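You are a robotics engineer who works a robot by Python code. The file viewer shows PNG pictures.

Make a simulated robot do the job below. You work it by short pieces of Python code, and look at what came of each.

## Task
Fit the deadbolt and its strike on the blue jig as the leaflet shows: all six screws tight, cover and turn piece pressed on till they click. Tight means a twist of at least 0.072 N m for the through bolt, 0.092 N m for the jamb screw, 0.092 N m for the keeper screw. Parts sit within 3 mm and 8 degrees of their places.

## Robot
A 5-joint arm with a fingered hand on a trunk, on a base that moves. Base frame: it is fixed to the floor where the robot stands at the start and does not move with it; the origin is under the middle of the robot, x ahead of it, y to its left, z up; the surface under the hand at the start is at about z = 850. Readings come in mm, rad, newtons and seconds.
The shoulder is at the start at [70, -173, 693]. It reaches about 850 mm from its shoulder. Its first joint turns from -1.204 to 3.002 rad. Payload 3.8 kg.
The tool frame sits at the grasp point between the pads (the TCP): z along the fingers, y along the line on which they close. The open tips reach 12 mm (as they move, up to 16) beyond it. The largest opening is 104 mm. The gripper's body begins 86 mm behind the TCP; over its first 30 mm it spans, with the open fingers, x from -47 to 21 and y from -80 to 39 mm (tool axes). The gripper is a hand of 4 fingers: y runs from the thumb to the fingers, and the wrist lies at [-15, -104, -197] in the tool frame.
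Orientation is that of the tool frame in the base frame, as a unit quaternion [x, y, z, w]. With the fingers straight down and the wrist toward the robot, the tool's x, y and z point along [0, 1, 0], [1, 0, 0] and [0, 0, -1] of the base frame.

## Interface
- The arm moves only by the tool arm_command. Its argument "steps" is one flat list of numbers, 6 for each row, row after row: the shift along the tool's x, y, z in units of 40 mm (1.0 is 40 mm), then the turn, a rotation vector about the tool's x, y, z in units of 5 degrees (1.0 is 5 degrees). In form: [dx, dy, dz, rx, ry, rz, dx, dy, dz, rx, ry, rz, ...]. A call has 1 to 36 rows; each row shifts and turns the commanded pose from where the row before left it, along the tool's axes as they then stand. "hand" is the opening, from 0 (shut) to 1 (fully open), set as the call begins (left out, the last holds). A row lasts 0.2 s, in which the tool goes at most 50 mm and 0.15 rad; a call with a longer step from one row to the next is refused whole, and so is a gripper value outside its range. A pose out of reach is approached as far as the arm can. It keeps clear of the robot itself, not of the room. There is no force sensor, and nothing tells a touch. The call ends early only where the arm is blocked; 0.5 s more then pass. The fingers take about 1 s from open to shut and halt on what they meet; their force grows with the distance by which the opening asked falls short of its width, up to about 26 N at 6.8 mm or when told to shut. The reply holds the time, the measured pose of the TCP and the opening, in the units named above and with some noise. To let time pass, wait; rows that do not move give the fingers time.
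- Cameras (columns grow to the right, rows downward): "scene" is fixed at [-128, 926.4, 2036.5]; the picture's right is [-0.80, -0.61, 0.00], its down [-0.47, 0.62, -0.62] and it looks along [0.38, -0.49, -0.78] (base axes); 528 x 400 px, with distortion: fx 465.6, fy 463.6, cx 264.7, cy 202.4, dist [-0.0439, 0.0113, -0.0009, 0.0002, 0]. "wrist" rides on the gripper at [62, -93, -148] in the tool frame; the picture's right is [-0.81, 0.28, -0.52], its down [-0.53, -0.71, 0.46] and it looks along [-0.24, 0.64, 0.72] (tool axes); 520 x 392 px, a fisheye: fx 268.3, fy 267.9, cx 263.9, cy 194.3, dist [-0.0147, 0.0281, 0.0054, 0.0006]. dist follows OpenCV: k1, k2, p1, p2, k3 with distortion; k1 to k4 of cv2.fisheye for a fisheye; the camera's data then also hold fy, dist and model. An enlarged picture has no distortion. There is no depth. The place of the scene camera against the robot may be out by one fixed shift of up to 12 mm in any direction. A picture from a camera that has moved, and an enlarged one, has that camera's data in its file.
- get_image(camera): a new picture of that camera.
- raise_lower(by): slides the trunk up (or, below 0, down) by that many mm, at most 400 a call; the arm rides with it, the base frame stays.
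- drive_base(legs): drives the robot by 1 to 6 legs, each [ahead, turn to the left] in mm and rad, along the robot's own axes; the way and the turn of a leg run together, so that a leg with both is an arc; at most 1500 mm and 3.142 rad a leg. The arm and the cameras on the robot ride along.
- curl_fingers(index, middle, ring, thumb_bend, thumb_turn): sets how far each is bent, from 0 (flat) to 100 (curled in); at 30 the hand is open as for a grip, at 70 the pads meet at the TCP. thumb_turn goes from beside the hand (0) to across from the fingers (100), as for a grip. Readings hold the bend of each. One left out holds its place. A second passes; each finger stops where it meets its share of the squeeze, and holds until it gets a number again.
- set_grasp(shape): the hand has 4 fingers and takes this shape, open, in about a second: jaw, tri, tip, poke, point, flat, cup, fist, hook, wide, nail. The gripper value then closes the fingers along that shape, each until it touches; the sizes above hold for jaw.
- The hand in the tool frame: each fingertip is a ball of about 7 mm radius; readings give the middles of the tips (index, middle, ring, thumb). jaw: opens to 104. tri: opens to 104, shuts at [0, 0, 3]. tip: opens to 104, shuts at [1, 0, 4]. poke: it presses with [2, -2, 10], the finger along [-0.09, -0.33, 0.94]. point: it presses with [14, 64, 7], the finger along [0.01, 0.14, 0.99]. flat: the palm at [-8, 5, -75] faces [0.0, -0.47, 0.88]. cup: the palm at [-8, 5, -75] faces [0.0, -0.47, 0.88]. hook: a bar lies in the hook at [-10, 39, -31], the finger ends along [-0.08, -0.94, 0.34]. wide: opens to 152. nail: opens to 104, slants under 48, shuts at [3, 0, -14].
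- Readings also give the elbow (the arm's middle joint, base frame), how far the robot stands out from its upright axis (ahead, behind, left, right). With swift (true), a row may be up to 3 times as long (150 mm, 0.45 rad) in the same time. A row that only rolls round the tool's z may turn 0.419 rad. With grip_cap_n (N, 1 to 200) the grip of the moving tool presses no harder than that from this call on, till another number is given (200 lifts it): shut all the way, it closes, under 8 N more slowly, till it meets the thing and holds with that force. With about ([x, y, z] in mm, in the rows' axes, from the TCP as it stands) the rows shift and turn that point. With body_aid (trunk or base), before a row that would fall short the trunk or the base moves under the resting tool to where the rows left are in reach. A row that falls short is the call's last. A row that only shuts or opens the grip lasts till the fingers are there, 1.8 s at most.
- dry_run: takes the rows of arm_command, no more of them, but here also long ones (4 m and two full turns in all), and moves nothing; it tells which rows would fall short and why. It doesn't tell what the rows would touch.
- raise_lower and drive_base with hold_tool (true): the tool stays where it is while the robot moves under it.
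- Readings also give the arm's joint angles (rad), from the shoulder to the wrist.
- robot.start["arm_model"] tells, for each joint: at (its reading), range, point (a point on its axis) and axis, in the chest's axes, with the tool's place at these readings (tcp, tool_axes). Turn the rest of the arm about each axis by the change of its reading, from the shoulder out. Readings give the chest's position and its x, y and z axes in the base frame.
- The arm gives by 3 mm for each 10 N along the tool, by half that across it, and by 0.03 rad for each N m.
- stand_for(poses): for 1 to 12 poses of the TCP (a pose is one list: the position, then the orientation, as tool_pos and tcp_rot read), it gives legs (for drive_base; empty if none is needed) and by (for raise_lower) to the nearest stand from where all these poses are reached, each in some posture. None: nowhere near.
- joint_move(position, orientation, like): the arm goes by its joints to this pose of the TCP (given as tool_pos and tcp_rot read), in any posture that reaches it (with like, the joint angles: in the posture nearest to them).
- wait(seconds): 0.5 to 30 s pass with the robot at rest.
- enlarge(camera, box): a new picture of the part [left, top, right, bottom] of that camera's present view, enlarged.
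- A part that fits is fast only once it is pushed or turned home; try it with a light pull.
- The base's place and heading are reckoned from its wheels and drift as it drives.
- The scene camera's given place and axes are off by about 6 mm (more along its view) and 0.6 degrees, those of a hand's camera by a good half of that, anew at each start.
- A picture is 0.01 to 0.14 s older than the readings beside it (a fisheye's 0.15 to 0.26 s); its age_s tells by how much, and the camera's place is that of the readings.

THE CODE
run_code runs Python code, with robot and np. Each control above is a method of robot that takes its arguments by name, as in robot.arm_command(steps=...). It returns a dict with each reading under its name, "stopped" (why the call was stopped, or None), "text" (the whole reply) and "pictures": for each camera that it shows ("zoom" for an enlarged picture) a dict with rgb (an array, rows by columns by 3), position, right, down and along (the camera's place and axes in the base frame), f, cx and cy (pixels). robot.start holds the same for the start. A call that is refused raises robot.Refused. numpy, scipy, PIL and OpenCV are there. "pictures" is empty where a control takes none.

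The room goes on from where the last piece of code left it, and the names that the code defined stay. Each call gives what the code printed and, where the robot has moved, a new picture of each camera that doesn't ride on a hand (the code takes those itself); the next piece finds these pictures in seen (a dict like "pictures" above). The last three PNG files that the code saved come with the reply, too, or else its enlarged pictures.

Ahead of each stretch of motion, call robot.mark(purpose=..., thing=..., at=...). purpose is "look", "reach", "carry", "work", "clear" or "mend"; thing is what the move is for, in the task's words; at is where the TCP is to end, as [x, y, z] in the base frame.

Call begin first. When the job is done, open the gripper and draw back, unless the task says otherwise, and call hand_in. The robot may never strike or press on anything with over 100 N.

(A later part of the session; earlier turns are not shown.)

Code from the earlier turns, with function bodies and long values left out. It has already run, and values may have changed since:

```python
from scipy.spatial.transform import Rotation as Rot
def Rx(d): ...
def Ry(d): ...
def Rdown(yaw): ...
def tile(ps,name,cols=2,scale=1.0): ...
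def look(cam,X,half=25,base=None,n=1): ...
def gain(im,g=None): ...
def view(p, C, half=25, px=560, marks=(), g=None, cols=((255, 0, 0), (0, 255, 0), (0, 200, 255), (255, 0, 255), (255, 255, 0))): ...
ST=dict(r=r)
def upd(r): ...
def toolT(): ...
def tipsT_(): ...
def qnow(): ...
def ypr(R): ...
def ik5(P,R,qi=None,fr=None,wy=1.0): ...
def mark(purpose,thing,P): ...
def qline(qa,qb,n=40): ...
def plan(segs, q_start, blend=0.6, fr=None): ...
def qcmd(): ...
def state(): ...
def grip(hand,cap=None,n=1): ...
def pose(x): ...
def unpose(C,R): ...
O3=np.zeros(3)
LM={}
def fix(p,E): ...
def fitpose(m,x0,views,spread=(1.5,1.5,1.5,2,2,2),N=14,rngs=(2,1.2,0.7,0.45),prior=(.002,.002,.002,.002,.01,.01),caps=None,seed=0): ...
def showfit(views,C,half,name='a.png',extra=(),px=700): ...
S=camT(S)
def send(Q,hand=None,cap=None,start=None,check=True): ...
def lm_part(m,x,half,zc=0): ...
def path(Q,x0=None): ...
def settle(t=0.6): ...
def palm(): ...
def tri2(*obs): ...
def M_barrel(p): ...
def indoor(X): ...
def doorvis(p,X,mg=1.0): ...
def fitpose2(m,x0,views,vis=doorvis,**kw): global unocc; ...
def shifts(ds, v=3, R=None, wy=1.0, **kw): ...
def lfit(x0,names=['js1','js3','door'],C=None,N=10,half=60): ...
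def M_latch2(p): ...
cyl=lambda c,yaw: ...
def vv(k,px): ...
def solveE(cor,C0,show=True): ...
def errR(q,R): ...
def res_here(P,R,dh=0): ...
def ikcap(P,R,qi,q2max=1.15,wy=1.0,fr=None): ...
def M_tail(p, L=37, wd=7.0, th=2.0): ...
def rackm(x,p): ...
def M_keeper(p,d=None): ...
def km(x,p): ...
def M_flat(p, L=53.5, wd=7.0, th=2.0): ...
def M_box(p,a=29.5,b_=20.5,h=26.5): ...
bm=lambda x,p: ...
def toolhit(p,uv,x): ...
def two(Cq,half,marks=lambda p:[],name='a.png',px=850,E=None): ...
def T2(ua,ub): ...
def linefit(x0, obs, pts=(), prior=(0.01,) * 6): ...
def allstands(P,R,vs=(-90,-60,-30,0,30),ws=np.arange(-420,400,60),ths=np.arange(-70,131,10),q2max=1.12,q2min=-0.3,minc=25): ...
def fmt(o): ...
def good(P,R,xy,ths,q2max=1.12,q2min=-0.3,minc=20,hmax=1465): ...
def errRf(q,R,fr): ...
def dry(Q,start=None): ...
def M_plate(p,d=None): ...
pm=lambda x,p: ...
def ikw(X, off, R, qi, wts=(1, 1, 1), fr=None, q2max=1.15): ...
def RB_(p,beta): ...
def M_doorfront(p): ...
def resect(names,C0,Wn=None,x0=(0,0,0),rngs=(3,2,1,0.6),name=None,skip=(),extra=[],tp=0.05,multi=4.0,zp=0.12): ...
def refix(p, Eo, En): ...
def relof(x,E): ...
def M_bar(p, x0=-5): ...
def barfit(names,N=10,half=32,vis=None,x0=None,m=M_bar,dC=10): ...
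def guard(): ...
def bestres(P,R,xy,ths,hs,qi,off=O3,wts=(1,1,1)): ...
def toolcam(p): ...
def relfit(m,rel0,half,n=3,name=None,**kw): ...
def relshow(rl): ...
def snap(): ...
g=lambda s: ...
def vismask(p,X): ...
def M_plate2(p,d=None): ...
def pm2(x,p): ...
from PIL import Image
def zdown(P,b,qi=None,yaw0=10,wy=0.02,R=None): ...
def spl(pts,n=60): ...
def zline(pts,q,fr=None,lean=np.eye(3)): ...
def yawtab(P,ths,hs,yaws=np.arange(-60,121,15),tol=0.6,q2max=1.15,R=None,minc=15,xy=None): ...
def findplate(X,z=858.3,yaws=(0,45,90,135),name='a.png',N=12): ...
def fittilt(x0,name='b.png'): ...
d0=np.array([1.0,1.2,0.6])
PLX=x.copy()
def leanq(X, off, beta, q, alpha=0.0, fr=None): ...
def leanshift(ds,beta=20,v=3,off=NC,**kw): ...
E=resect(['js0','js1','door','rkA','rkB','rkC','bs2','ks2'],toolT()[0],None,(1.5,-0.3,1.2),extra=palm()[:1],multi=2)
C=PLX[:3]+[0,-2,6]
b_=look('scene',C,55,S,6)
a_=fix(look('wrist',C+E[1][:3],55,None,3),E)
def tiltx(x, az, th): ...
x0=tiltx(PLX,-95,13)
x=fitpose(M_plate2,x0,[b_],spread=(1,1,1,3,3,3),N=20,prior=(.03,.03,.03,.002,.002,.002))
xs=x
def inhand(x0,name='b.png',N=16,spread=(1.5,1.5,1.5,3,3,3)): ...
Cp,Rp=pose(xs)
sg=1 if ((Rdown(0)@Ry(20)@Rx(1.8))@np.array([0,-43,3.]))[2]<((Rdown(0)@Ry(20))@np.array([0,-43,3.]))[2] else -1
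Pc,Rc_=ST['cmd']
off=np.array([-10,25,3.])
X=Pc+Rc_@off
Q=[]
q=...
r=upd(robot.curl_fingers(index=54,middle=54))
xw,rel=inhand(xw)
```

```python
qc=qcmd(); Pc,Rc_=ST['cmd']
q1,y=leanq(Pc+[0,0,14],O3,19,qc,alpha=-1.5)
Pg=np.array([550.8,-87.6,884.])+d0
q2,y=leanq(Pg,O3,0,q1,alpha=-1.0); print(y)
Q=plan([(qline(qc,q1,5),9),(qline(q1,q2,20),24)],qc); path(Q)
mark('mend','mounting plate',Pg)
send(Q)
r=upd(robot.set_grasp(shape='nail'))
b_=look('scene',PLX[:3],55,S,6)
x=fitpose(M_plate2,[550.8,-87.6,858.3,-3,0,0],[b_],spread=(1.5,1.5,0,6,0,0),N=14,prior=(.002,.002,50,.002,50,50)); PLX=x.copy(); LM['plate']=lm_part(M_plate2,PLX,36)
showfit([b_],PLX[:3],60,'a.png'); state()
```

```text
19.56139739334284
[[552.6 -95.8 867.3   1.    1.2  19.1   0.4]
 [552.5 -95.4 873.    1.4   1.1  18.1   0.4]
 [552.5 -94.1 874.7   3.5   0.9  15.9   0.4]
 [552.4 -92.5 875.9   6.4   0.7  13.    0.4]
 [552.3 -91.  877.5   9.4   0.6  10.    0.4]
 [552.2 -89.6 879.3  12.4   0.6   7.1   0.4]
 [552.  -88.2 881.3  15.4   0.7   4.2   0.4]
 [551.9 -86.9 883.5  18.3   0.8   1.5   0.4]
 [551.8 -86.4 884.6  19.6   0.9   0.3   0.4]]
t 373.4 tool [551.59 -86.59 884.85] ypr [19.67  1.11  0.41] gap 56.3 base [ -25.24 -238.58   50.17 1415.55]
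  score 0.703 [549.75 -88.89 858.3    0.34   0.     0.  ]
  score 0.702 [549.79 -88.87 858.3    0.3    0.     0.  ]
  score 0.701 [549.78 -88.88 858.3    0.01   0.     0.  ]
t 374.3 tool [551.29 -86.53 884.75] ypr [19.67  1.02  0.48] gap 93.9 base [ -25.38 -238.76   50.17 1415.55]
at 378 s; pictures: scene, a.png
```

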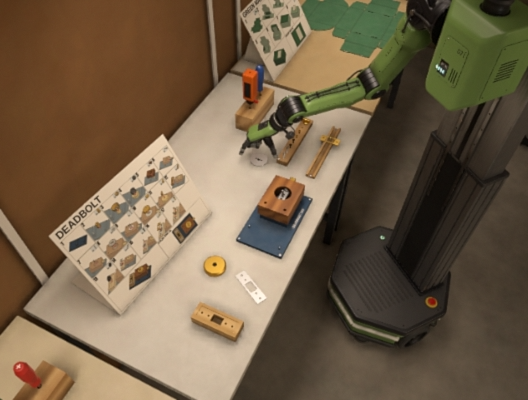

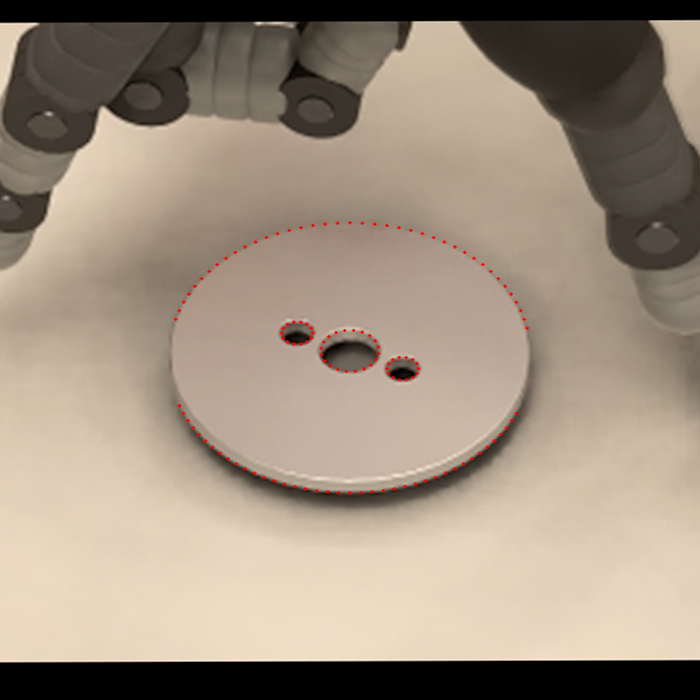

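```python
qc=qcmd(); Pc,Rc_=ST['cmd']; print(Pc)
Pg=np.array([PLX[0],PLX[1],863.5])+d0+Rdown(20)@np.array([0.4,0.8,0])
q2,y=leanq(Pg,O3,0,qc,alpha=-1.0); print(y)
mark('reach','mounting plate',Pg)
send(plan([(qline(qc,q2,10),5)],qc),hand=66/104,cap=200); settle(0.5); print(ST['r']['fingertips'])
E=resect(['plate','js0','js1','door','rkA','rkB','rkC','bs2','ks2'],toolT()[0],None,(1,1,0.8),extra=palm()[:1],multi=2,name='b.png'); ST['E']=E
print((tipsT_()-E[1][:3]-PLX[:3])@Rdown(y))
va,vb=two(PLX[:3]+[0,0,5],60,lambda p:[tipsT_()-E[1][:3]],'a.png',px=800)
```

```text
[551.907 -85.42  886.006]
20.858355057954835
t 383.6 tool [550.9  -86.96 864.15] ypr [20.85  0.93  0.57] gap 68.8 base [ -25.87 -239.17   50.17 1415.45]
[[-0.3, 32.2, 0.0], [-9.0, -2.7, -56.1], [-25.0, -6.1, -64.1], [0.1, -34.6, 2.1]]
resect [ 1.76 -0.12  1.57  0.   -0.01 -0.1 ] scores [0.53, 0.53, 0.53, 0.52] {'plate': 0.41, 'js0': 0.69, 'rkA': 0.5}
[[  1.493  32.414  -4.84 ]
 [ -7.388  -3.638 -60.177]
 [-23.417  -7.23  -68.035]
 [  2.029 -34.328  -1.38 ]]
at 384 s; pictures: scene, b.png, a.png
```

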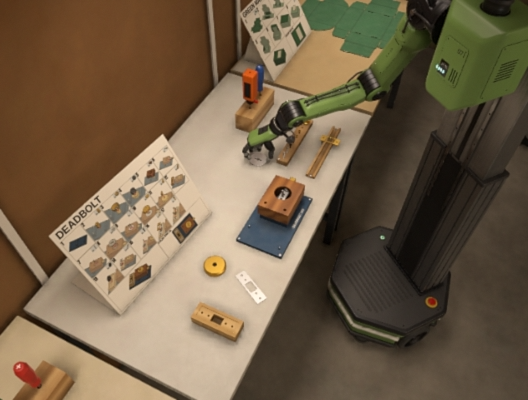

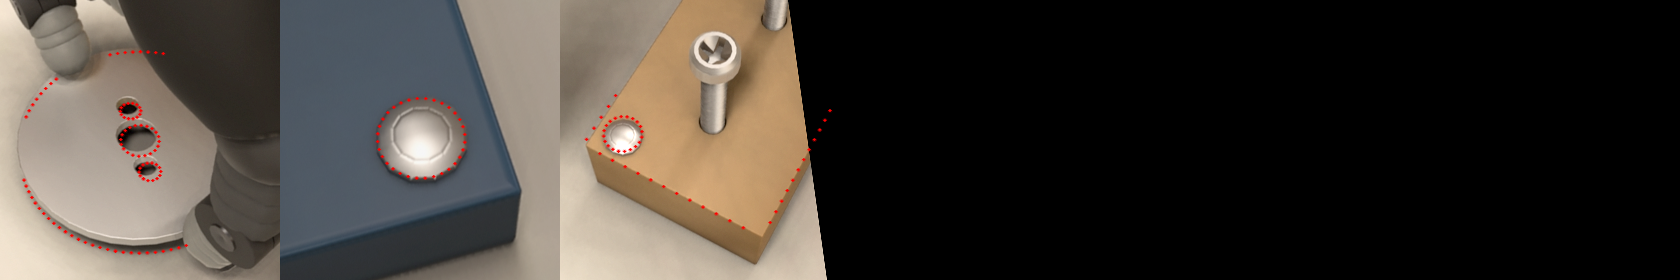

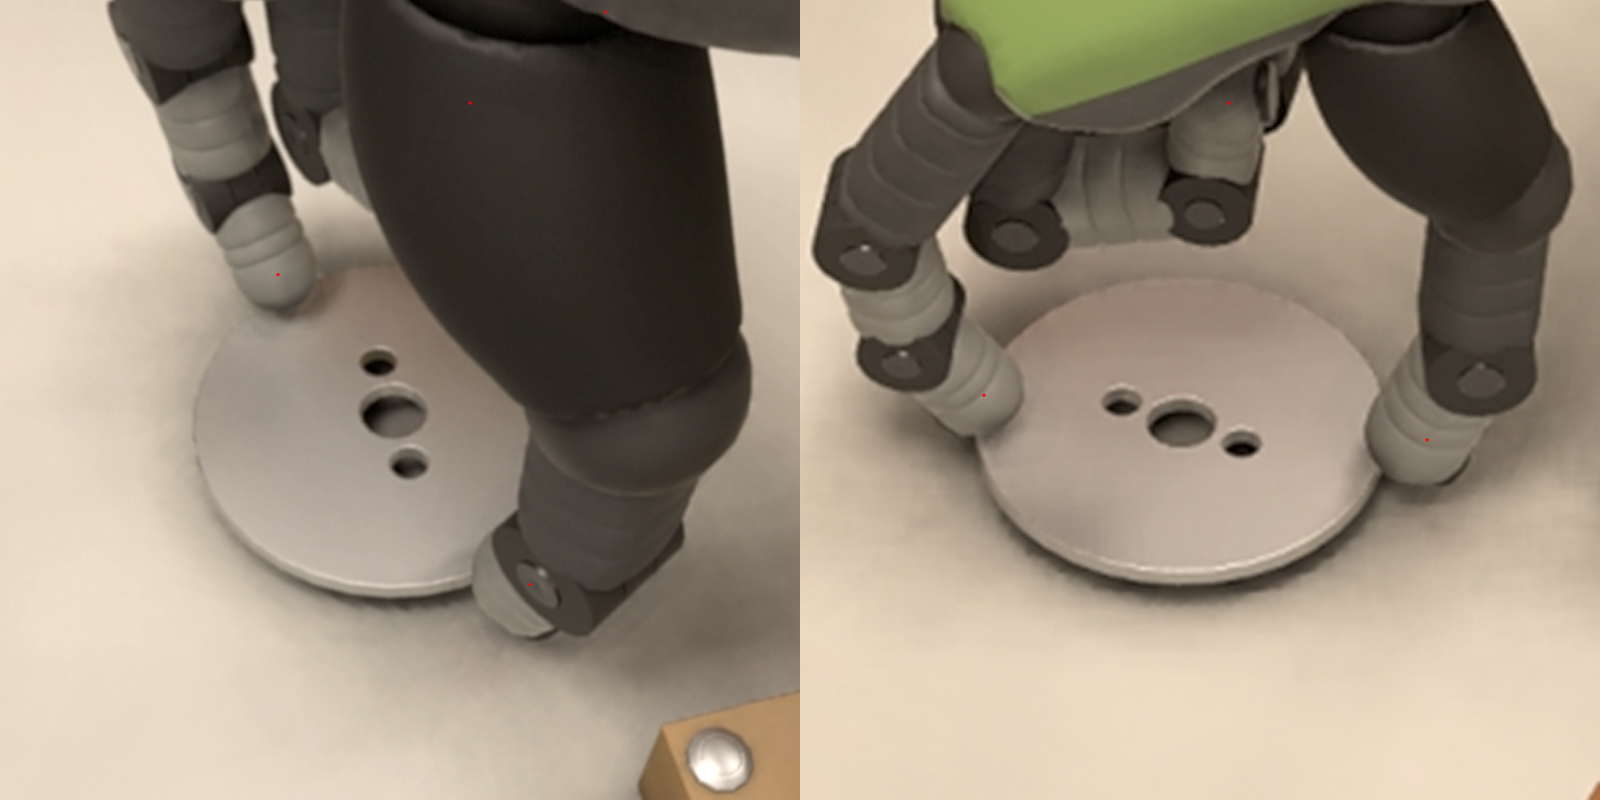

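```python
print(ST['r']['text'])
tp=tipsT_()-E[1][:3]; vs=[]
for i in (0,3):
    C=np.array(tp[i])-[0,0,3]
    a=fix(look('wrist',C+E[1][:3],22,None,4),E); b=look('scene',C,22,S,6)
    vs+= [view(p,C,17,600) for p in (a,b)]
tile(vs,'a.png',2)
```

```text
time_s: 384.1
tool_pos: [567.8, 17.8, 863.8]
tcp_rot: [0.485, 0.875, 0.01, 0.003]
finger_gap: 68.8
shape: nail
bend: [53.0, 99.0, 100.0, 50.0, 100.0]
fingertips: [[-0.3, 32.2, 0.0], [-9.0, -2.7, -56.1], [-25.0, -6.1, -64.1], [0.1, -34.6, 2.1]]
joint angles: [0.007, 0.363, 0.0, 1.52, 0.0, -0.958, 0.618]
elbow: [333.9, -292.4, 1097.4]
trunk travel left (down, up): [-866.0, 74.0]
robot x, y, heading: [30.6, -240.7, 1.071]
stands out: [542.0, 272.0, 309.0, 400.0]
chest position: [31.9, -243.8, 1415.1]
chest axes: [[0.4785, 0.8781, 0.0004], [-0.8781, 0.4785, 0.0001], [-0.0001, -0.0004, 1.0]]
at 384 s; pictures: a.png
```

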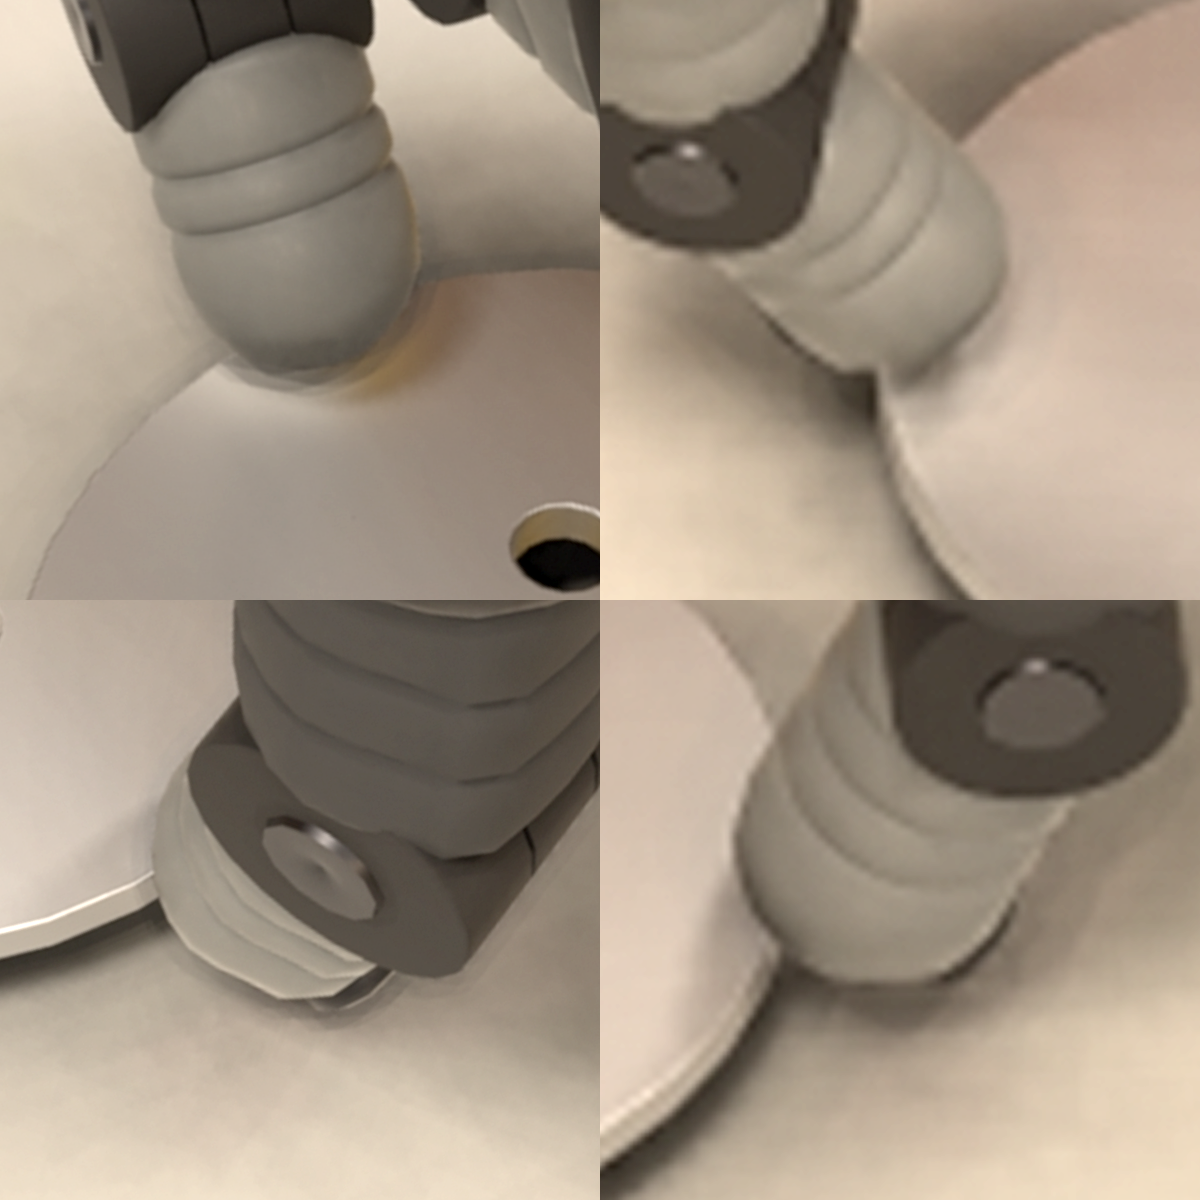

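```python
mark('reach','mounting plate',ST['cmd'][0]+[0,0,7])
shifts([[0,0,7]],v=3.5,wy=0.03,hand=76/104); print(ST['r']['fingertips'],ST['r']['bend'])
r=grip(55/104,n=2)
b_=look('scene',PLX[:3],55,S,6)
x=fitpose(M_plate2,PLX+[2.5,0.8,0,0,0,0],[b_],spread=(1.5,1.5,0,6,0,0),N=14,prior=(.002,.002,50,.002,50,50)); PLX=x.copy(); LM['plate']=lm_part(M_plate2,PLX,36)
E=resect(['plate','js0','js1','door','rkA','rkB','rkC','bs2','ks2'],toolT()[0],None,(1,1,0.8),extra=palm()[:1],multi=2,name='b.png'); ST['E']=E
print((tipsT_()-E[1][:3]-PLX[:3])@Rdown(20.5))
va,vb=two(PLX[:3]+[0,0,5],60,lambda p:[tipsT_()-E[1][:3]],'a.png',px=800)
```

```text
t 385.0 tool [552.34 -87.96 869.55] ypr [20.19  0.93  0.56] gap 72.0 base [ -25.3  -238.87   50.18 1415.35]
[[0.1, 39.4, 4.9], [-8.9, -2.9, -54.5], [-24.7, -6.8, -60.6], [0.3, -39.4, 2.9]] [45.0, 97.0, 99.0, 47.0, 100.0]
t 386.1 tool [552.16 -87.82 869.45] ypr [20.19  0.93  0.56] gap 55.4 base [ -25.36 -239.68   50.17 1414.75]
[[-0.2, 33.3, -9.2], [-8.9, -3.0, -46.9], [-25.0, -6.4, -55.5], [1.1, -35.4, -9.4]] [54.0, 93.0, 95.0, 38.0, 100.0]
  score 0.751 [552.53 -87.99 858.3   -0.46   0.     0.  ]
  score 0.751 [552.54 -87.99 858.3   -0.31   0.     0.  ]
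  score 0.751 [552.54 -88.   858.3   -0.31   0.     0.  ]
resect [ 1.42  1.33  0.33  0.05  0.09 -0.04] scores [0.61, 0.59, 0.59, 0.58] {'plate': 0.59, 'js0': 0.71, 'rkA': 0.53}
[[ -0.876  31.044 -20.635]
 [ -9.506  -6.    -57.62 ]
 [-25.616  -9.648 -66.098]
 [  0.803 -37.639 -19.559]]
at 386 s; pictures: scene, b.png, a.png
```

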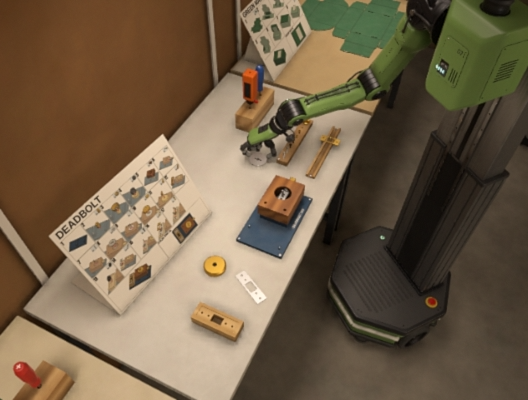

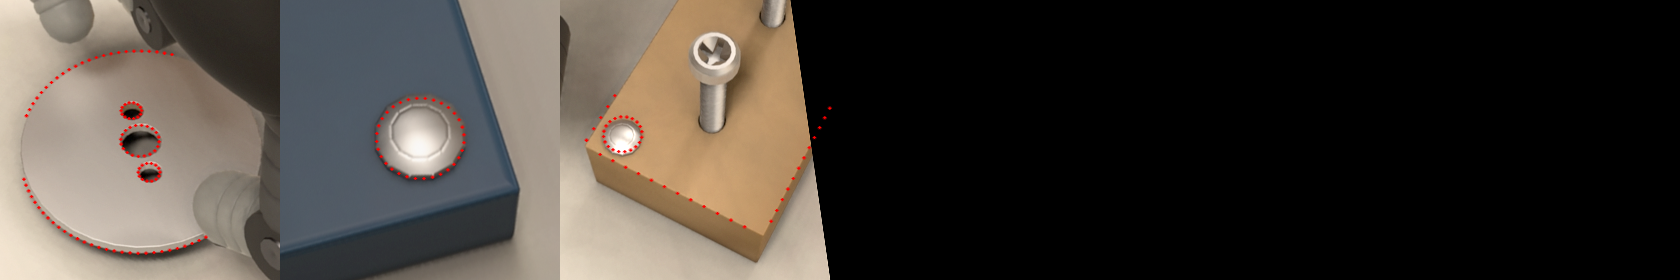

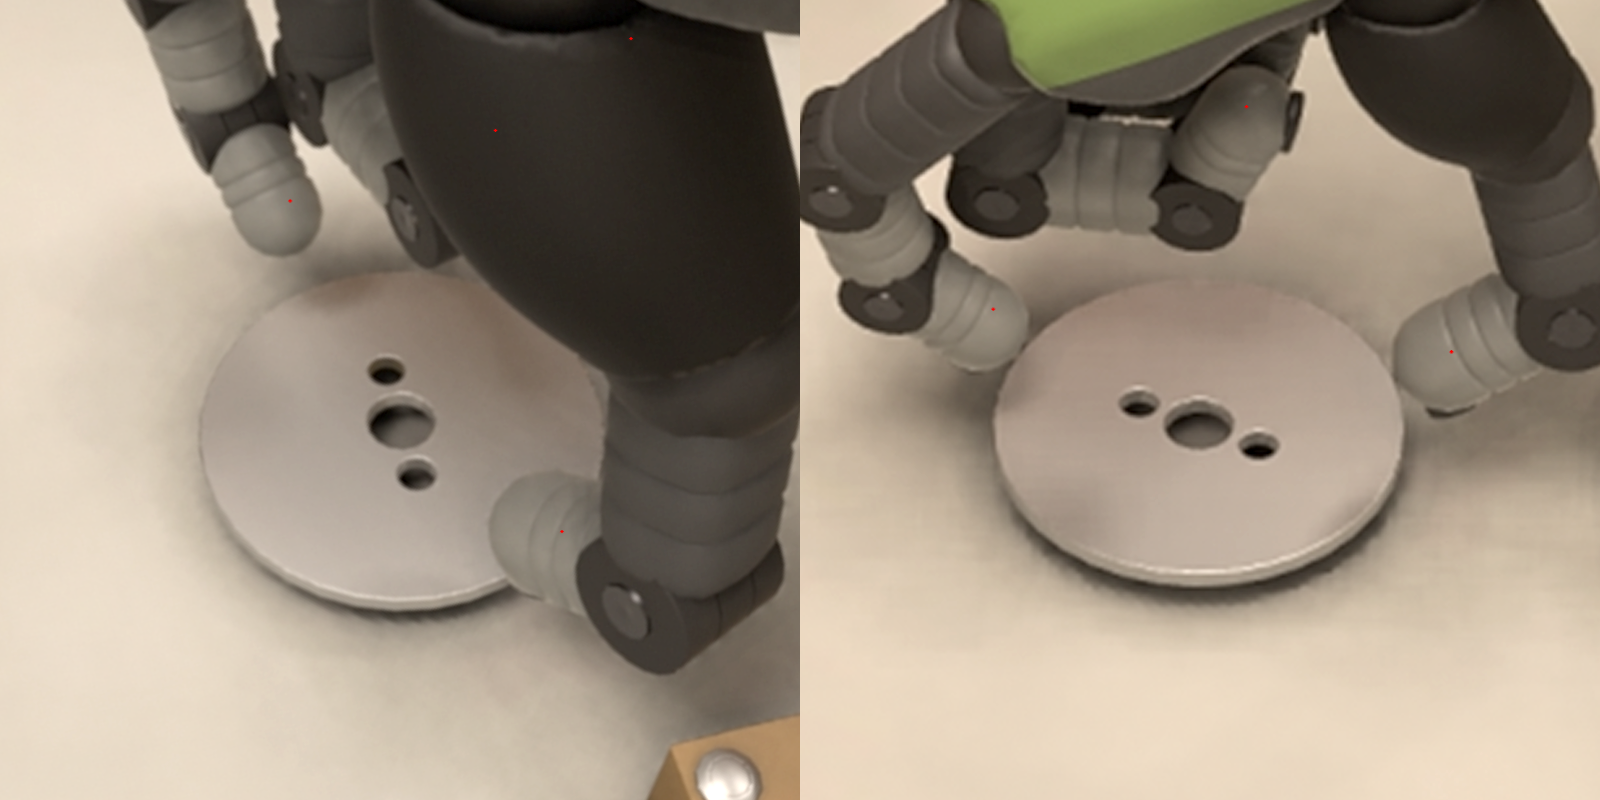

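```python
Rr=Rdown(20.5)
for n,ua,ub in (('index',(275,210),(982-800,323)),('thumb',(545,530),(1442-800,362))):
    o=tri2((va,ua),(vb,ub)); X=o[0] if isinstance(o,tuple) else o; print(n,o,(Rr.T@(X-PLX[:3])).round(1))
print(ST['cmd'][0])
```

```text
index (array([582.513, -75.716, 877.25 ]), [np.float64(0.2996577663902576), np.float64(0.29965776639041214)]) [  1.   32.4 -19. ]
thumb (array([517.735, -98.533, 877.245]), [np.float64(0.2136652653998332), np.float64(0.21366526539965708)]) [  2.3 -36.3 -18.9]
[551.365 -87.037 871.1  ]
at 386 s; pictures: none, as the robot has not moved
```

```python
X,e=tri2((va,(627,610)),(vb,(1572-800,328))); print(X,e,Rr.T@(X-PLX[:3]))
K=X-9.5*Rr[:,0]+Rr@np.array([-1.2,2.2,0])-[0,0,18.3]
for s in (-8,-4,0,4,8):
    c=K+s*Rr[:,0]; print(c.round(1),np.linalg.norm(np.maximum(np.maximum(np.array([450,-350,850])-c,c-np.array([490.3,-106,869.9])),0)).round(1))
```

```text
[ 497.849 -100.337  891.598] [np.float64(0.3334919450423187), np.float64(0.33349194504234514)] [  7.584 -55.539 -33.298]
[ 506.5 -117.1  873.3] 16.5
[ 505.1 -113.3  873.3] 15.1
[ 503.7 -109.6  873.3] 13.8
[ 502.3 -105.8  873.3] 12.4
[ 500.9 -102.1  873.3] 11.8
at 386 s; pictures: none, as the robot has not moved
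```

```python
mark('reach','mounting plate',[553,-87,853])
d=Rr@np.array([-1.2,2.2,0])
shifts([d+[0,0,-7],[0,0,-11.2]],v=4,wy=0.03,hand=58.5/104); settle(0.5); print(ST['cmd'][0],ST['r']['fingertips'],ST['r']['bend'])
va,vb=two(PLX[:3]+[0,0,3],60,lambda p:[],'a.png',px=800)
```

```text
t 387.6 tool [551.87 -88.78 852.15] ypr [21.26  1.01  0.5 ] gap 58.1 base [ -25.81 -239.89   50.17 1414.75]
[553.846 -87.391 852.9  ] [[0.1, 36.9, -6.7], [-8.9, -3.0, -46.9], [-25.0, -6.4, -55.5], [-0.2, -37.4, -7.2]] [51.0, 93.0, 95.0, 38.0, 100.0]
at 388 s; pictures: scene, a.png
```

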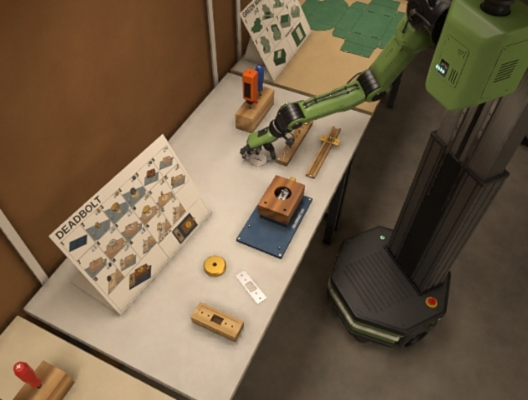

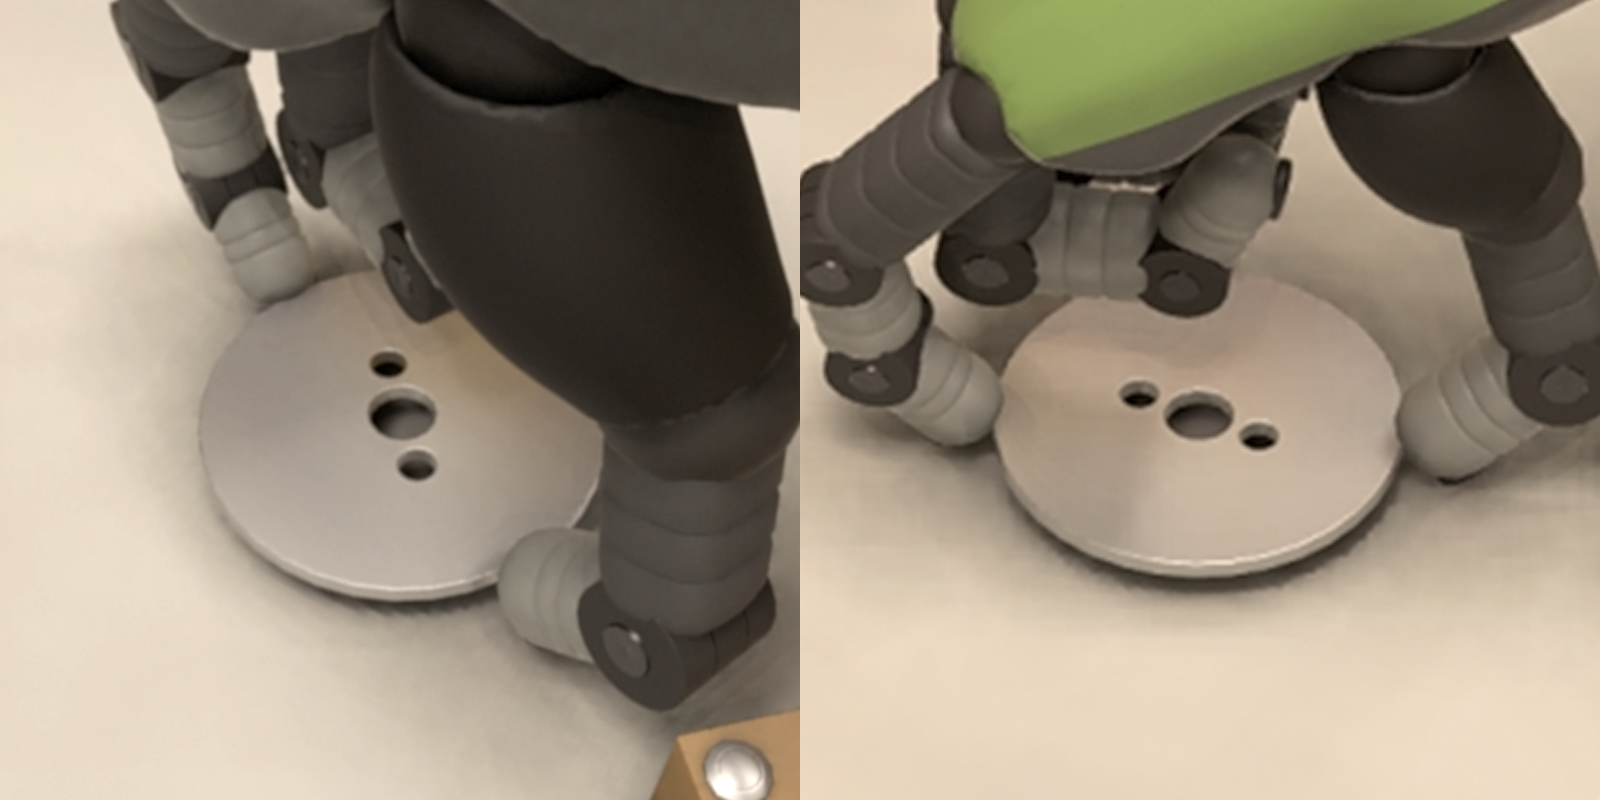

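```python
r=grip(0,cap=13,n=1)
va,vb=two(PLX[:3]+[0,0,3],60,lambda p:[],'a.png',px=800)
```

```text
t 389.0 tool [551.69 -88.13 855.45] ypr [21.37  1.09  0.58] gap 56.6 base [ -26.75 -240.52   50.16 1415.25]
[[0.2, 33.1, -7.0], [-9.9, -3.9, -53.2], [-25.1, -7.2, -61.1], [-0.3, -33.1, -8.2]] [55.0, 97.0, 99.0, 38.0, 100.0]
at 389 s; pictures: scene, a.png
```

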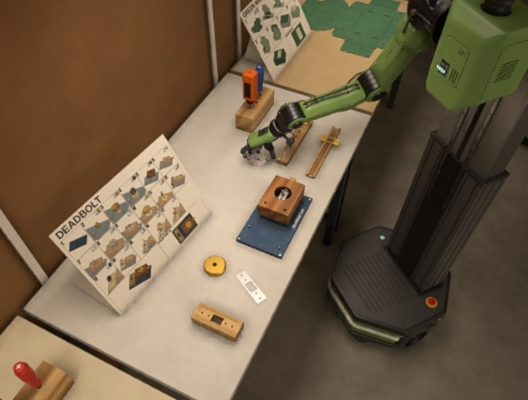

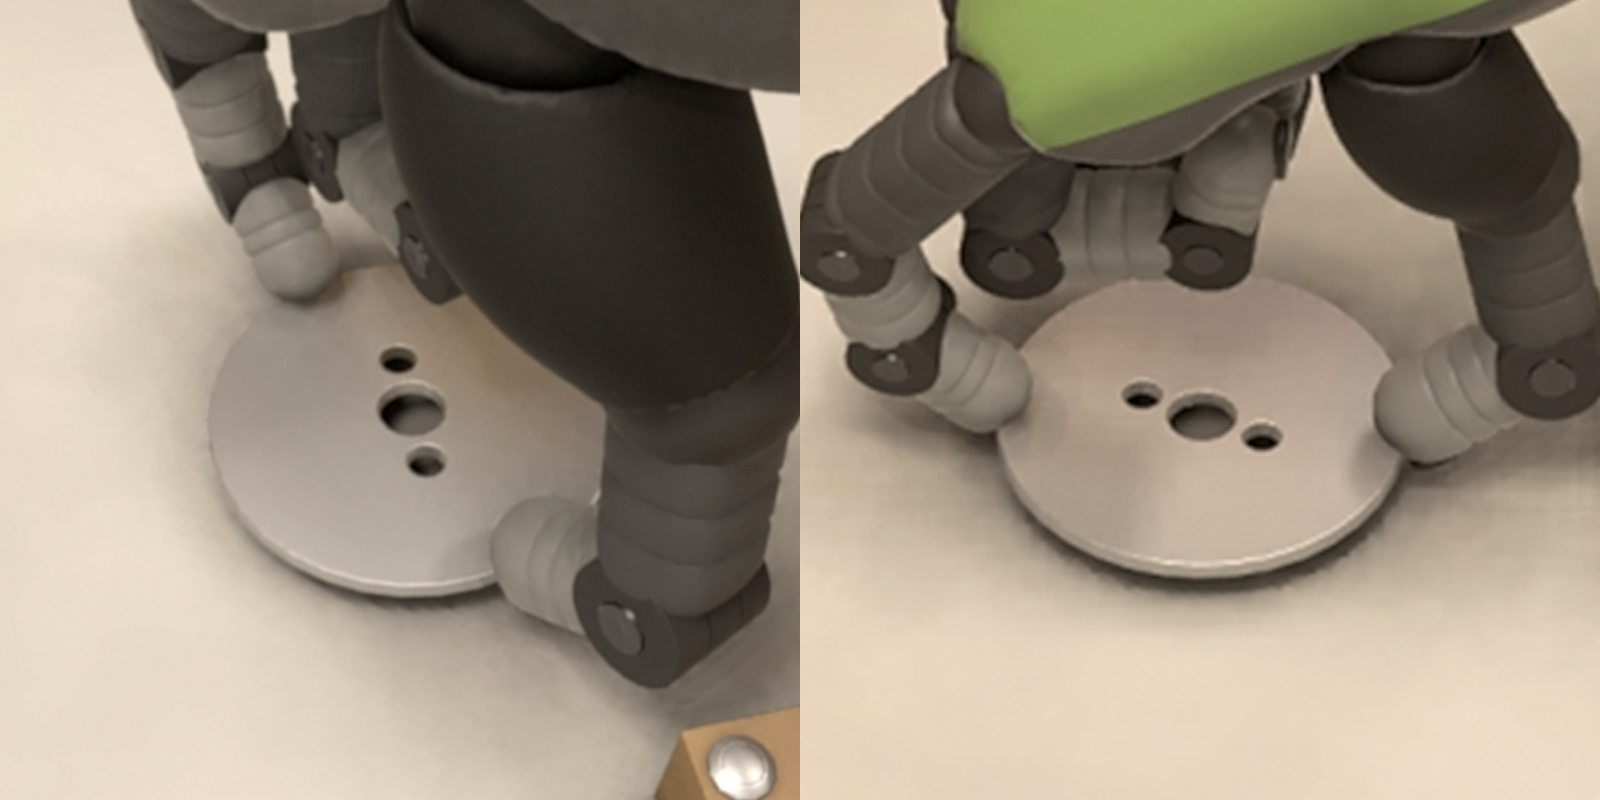

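```python
settle(0.5); state(); print(ST['r']['fingertips'])
a0=snap()
mark('carry','mounting plate',[553,-87,866])
shifts([[0,0,3],[0,0,10]],v=5,wy=0.03); print(ST['cmd'][0],ST['r']['fingertips'],ST['r']['bend'])
a1=snap()
Image.fromarray(np.hstack([gain(a0.astype(np.uint8),None),gain(a1.astype(np.uint8),None),np.clip(128+4*(a1-a0),0,255)]).astype(np.uint8)).save('b.png')
va,vb=two(PLX[:3]+[0,0,3],60,lambda p:[],'a.png',px=800)
```

```text
t 389.5 tool [552.04 -88.41 855.25] ypr [21.26  1.16  0.67] gap 56.3 base [ -26.63 -240.44   50.16 1415.15]
[[0.2, 33.1, -7.0], [-9.9, -3.9, -53.2], [-24.6, -5.8, -60.8], [-1.1, -34.0, -9.2]]
t 390.6 tool [553.75 -88.03 864.15] ypr [20.7   1.1   0.42] gap 56.1 base [ -25.18 -239.82   50.18 1415.55]
[553.846 -87.391 865.9  ] [[0.1, 31.8, -8.1], [-9.9, -3.9, -53.2], [-24.6, -5.8, -60.8], [-1.1, -34.0, -9.2]] [56.0, 97.0, 99.0, 38.0, 100.0]
at 391 s; pictures: scene, b.png, a.png
```

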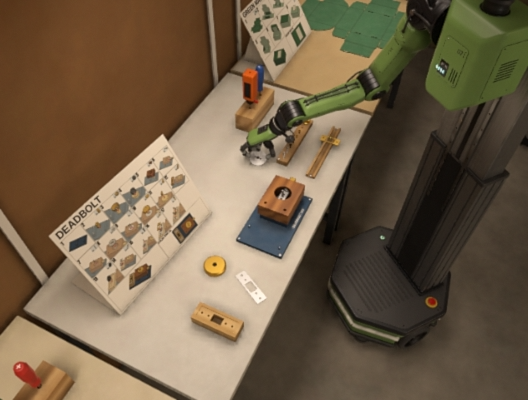

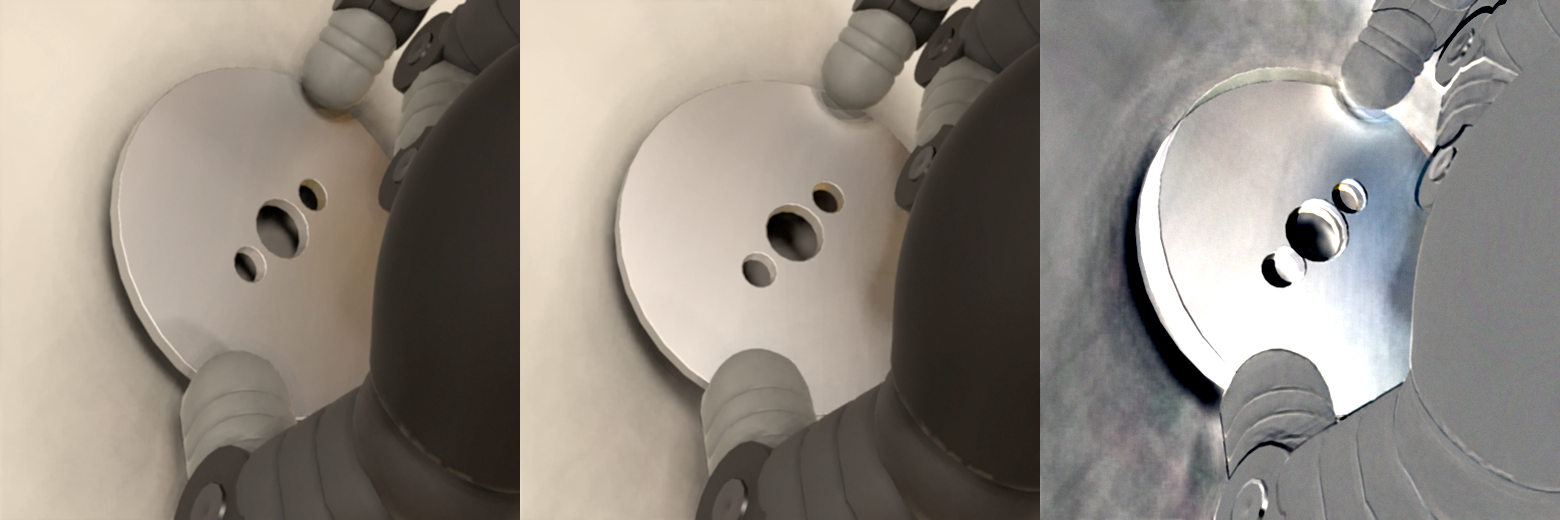

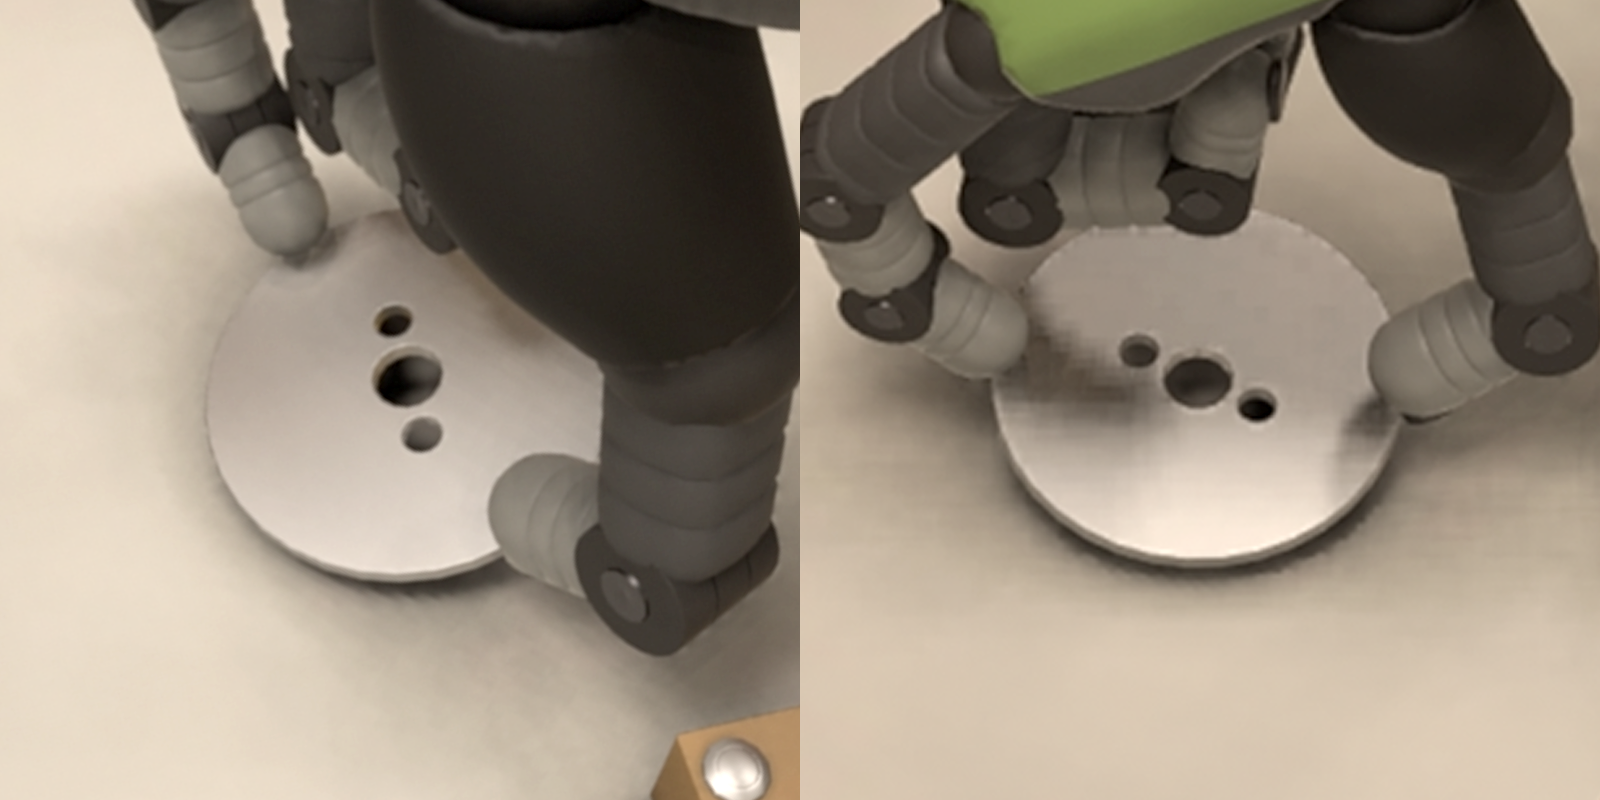

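```python
x0=tiltx(PLX,110,15); print(x0)
E=resect(['js0','js1','door','rkA','rkB','rkC','bs2','ks2'],toolT()[0],None,(1.4,1,0.3),extra=palm()[:1],multi=2); ST['E']=E
C=x0[:3]; b_=look('scene',C,55,S,6); a_=fix(look('wrist',C+E[1][:3],55,None,3),E)
xs=fitpose(M_plate2,x0,[a_,b_],spread=(1,1,1,3,3,3),N=20,prior=(.01,.01,.01,.002,.002,.002)); showfit([a_,b_],C,45,'b.png')
Cp,Rp=pose(xs); print('boss low',(Cp+Rp@np.array([0,0,-8.3]))[2]-26.5*np.sin(np.arccos(Rp[2,2])),'tilt',np.degrees(np.arccos(Rp[2,2])))
for t in tipsT_()-E[1][:3]:
    l=Rp.T@(t-Cp); print(l.round(1),np.hypot(*l[:2]).round(1),t[2].round(1))
print((toolT()[1].T@(Cp-toolT()[0]+E[1][:3])).round(1), np.degrees(toolT()[1].T@Rp[:,2]))
tp=tipsT_()-E[1][:3]; vs=[]
for i in (0,3):
    Ct=np.array(tp[i])-[0,0,5]
    b=look('scene',Ct,22,S,8); vs+= [view(b,Ct,14,700)]
tile(vs,'a.png',2)
```

```text
[551.484 -85.124 864.876  -1.094 -14.133  -5.078]
resect [ 1.24  1.28  3.27  0.01  0.01 -0.18] scores [0.59, 0.58, 0.58, 0.58] {'js0': 0.69, 'rkA': 0.49}
  score 0.666 [553.72 -89.61 862.78  -2.15  -8.21  -6.25]
  score 0.660 [553.49 -89.58 863.19  -5.63  -9.53  -5.08]
  score 0.658 [553.53 -89.62 862.85  -4.84  -8.65  -5.08]
boss low 849.8749457107581 tilt 10.303726271472945
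[28.7 11.6  5.3] 30.9 869.6
[  3.6 -17.8  49.1] 18.2 914.0
[  8.1 -33.1  54.1] 34.0 921.5
[-31.6 -14.8   8.2] 34.9 869.4
[-0.7  1.1 -1.9] [  9.809  -1.804 -56.421]
at 391 s; pictures: b.png, a.png
```

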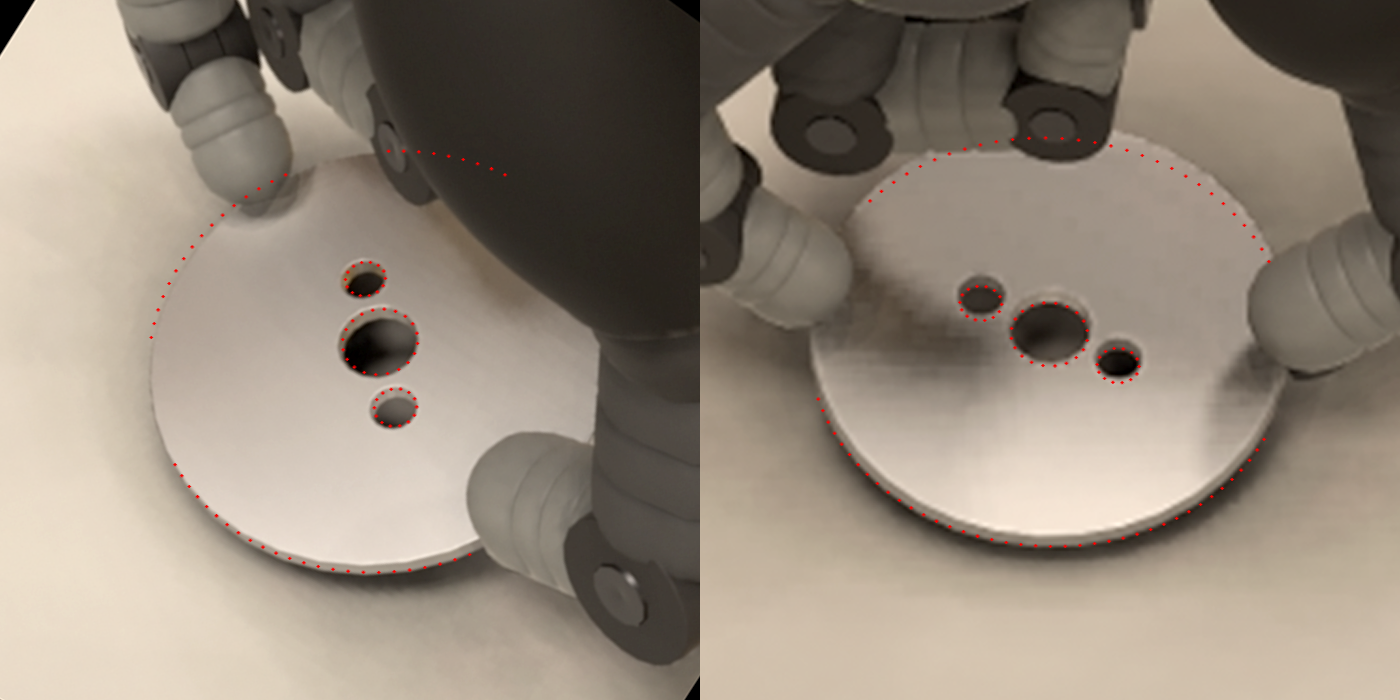

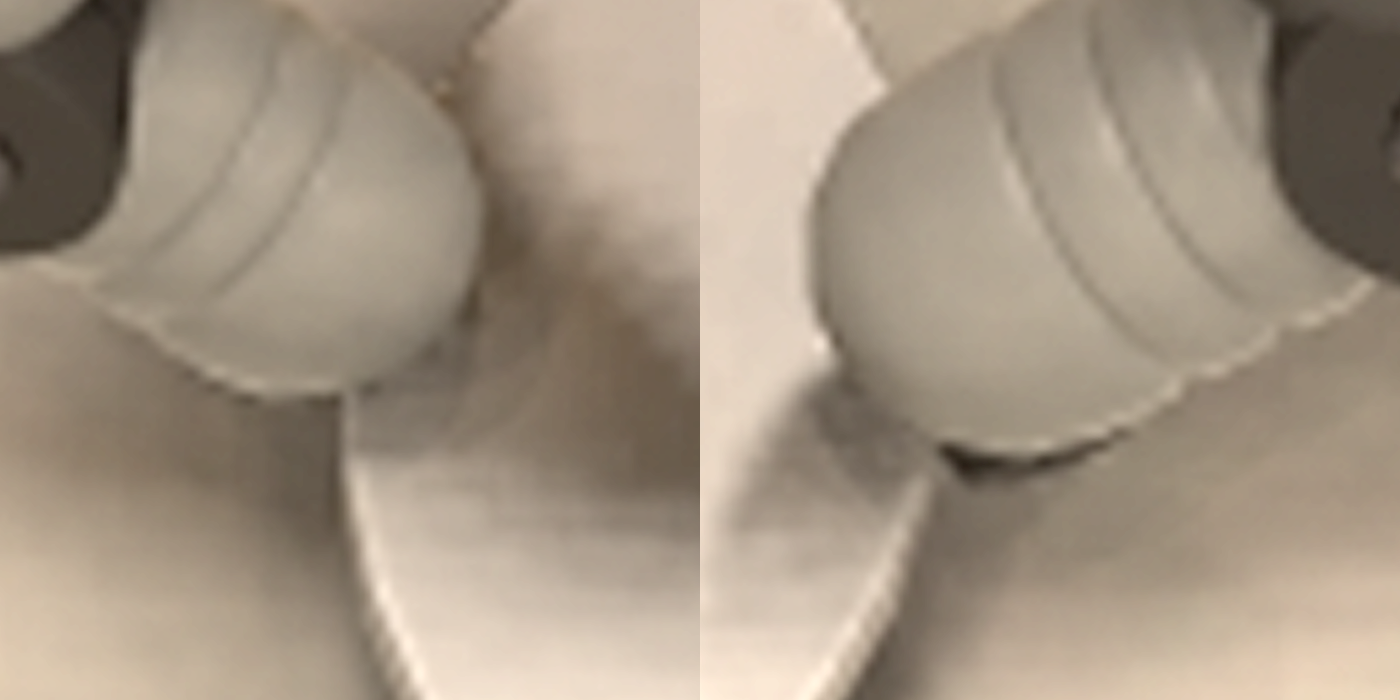

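```python
a1=snap(); settle(1.0); state(); print(ST['r']['fingertips']); a2=snap()
Image.fromarray(np.hstack([gain(a1.astype(np.uint8),None),gain(a2.astype(np.uint8),None),np.clip(128+4*(a2-a1),0,255)]).astype(np.uint8)).save('b.png')
va,vb=two(PLX[:3]+[0,0,3],60,lambda p:[],'a.png',px=800)
```

```text
t 391.6 tool [553.73 -88.13 864.05] ypr [20.7   1.1   0.42] gap 56.0 base [ -25.18 -239.82   50.17 1415.55]
[[-0.4, 32.5, -7.3], [-8.9, -4.0, -56.7], [-24.7, -5.3, -64.9], [0.1, -33.4, -9.1]]
at 392 s; pictures: scene, b.png, a.png
```

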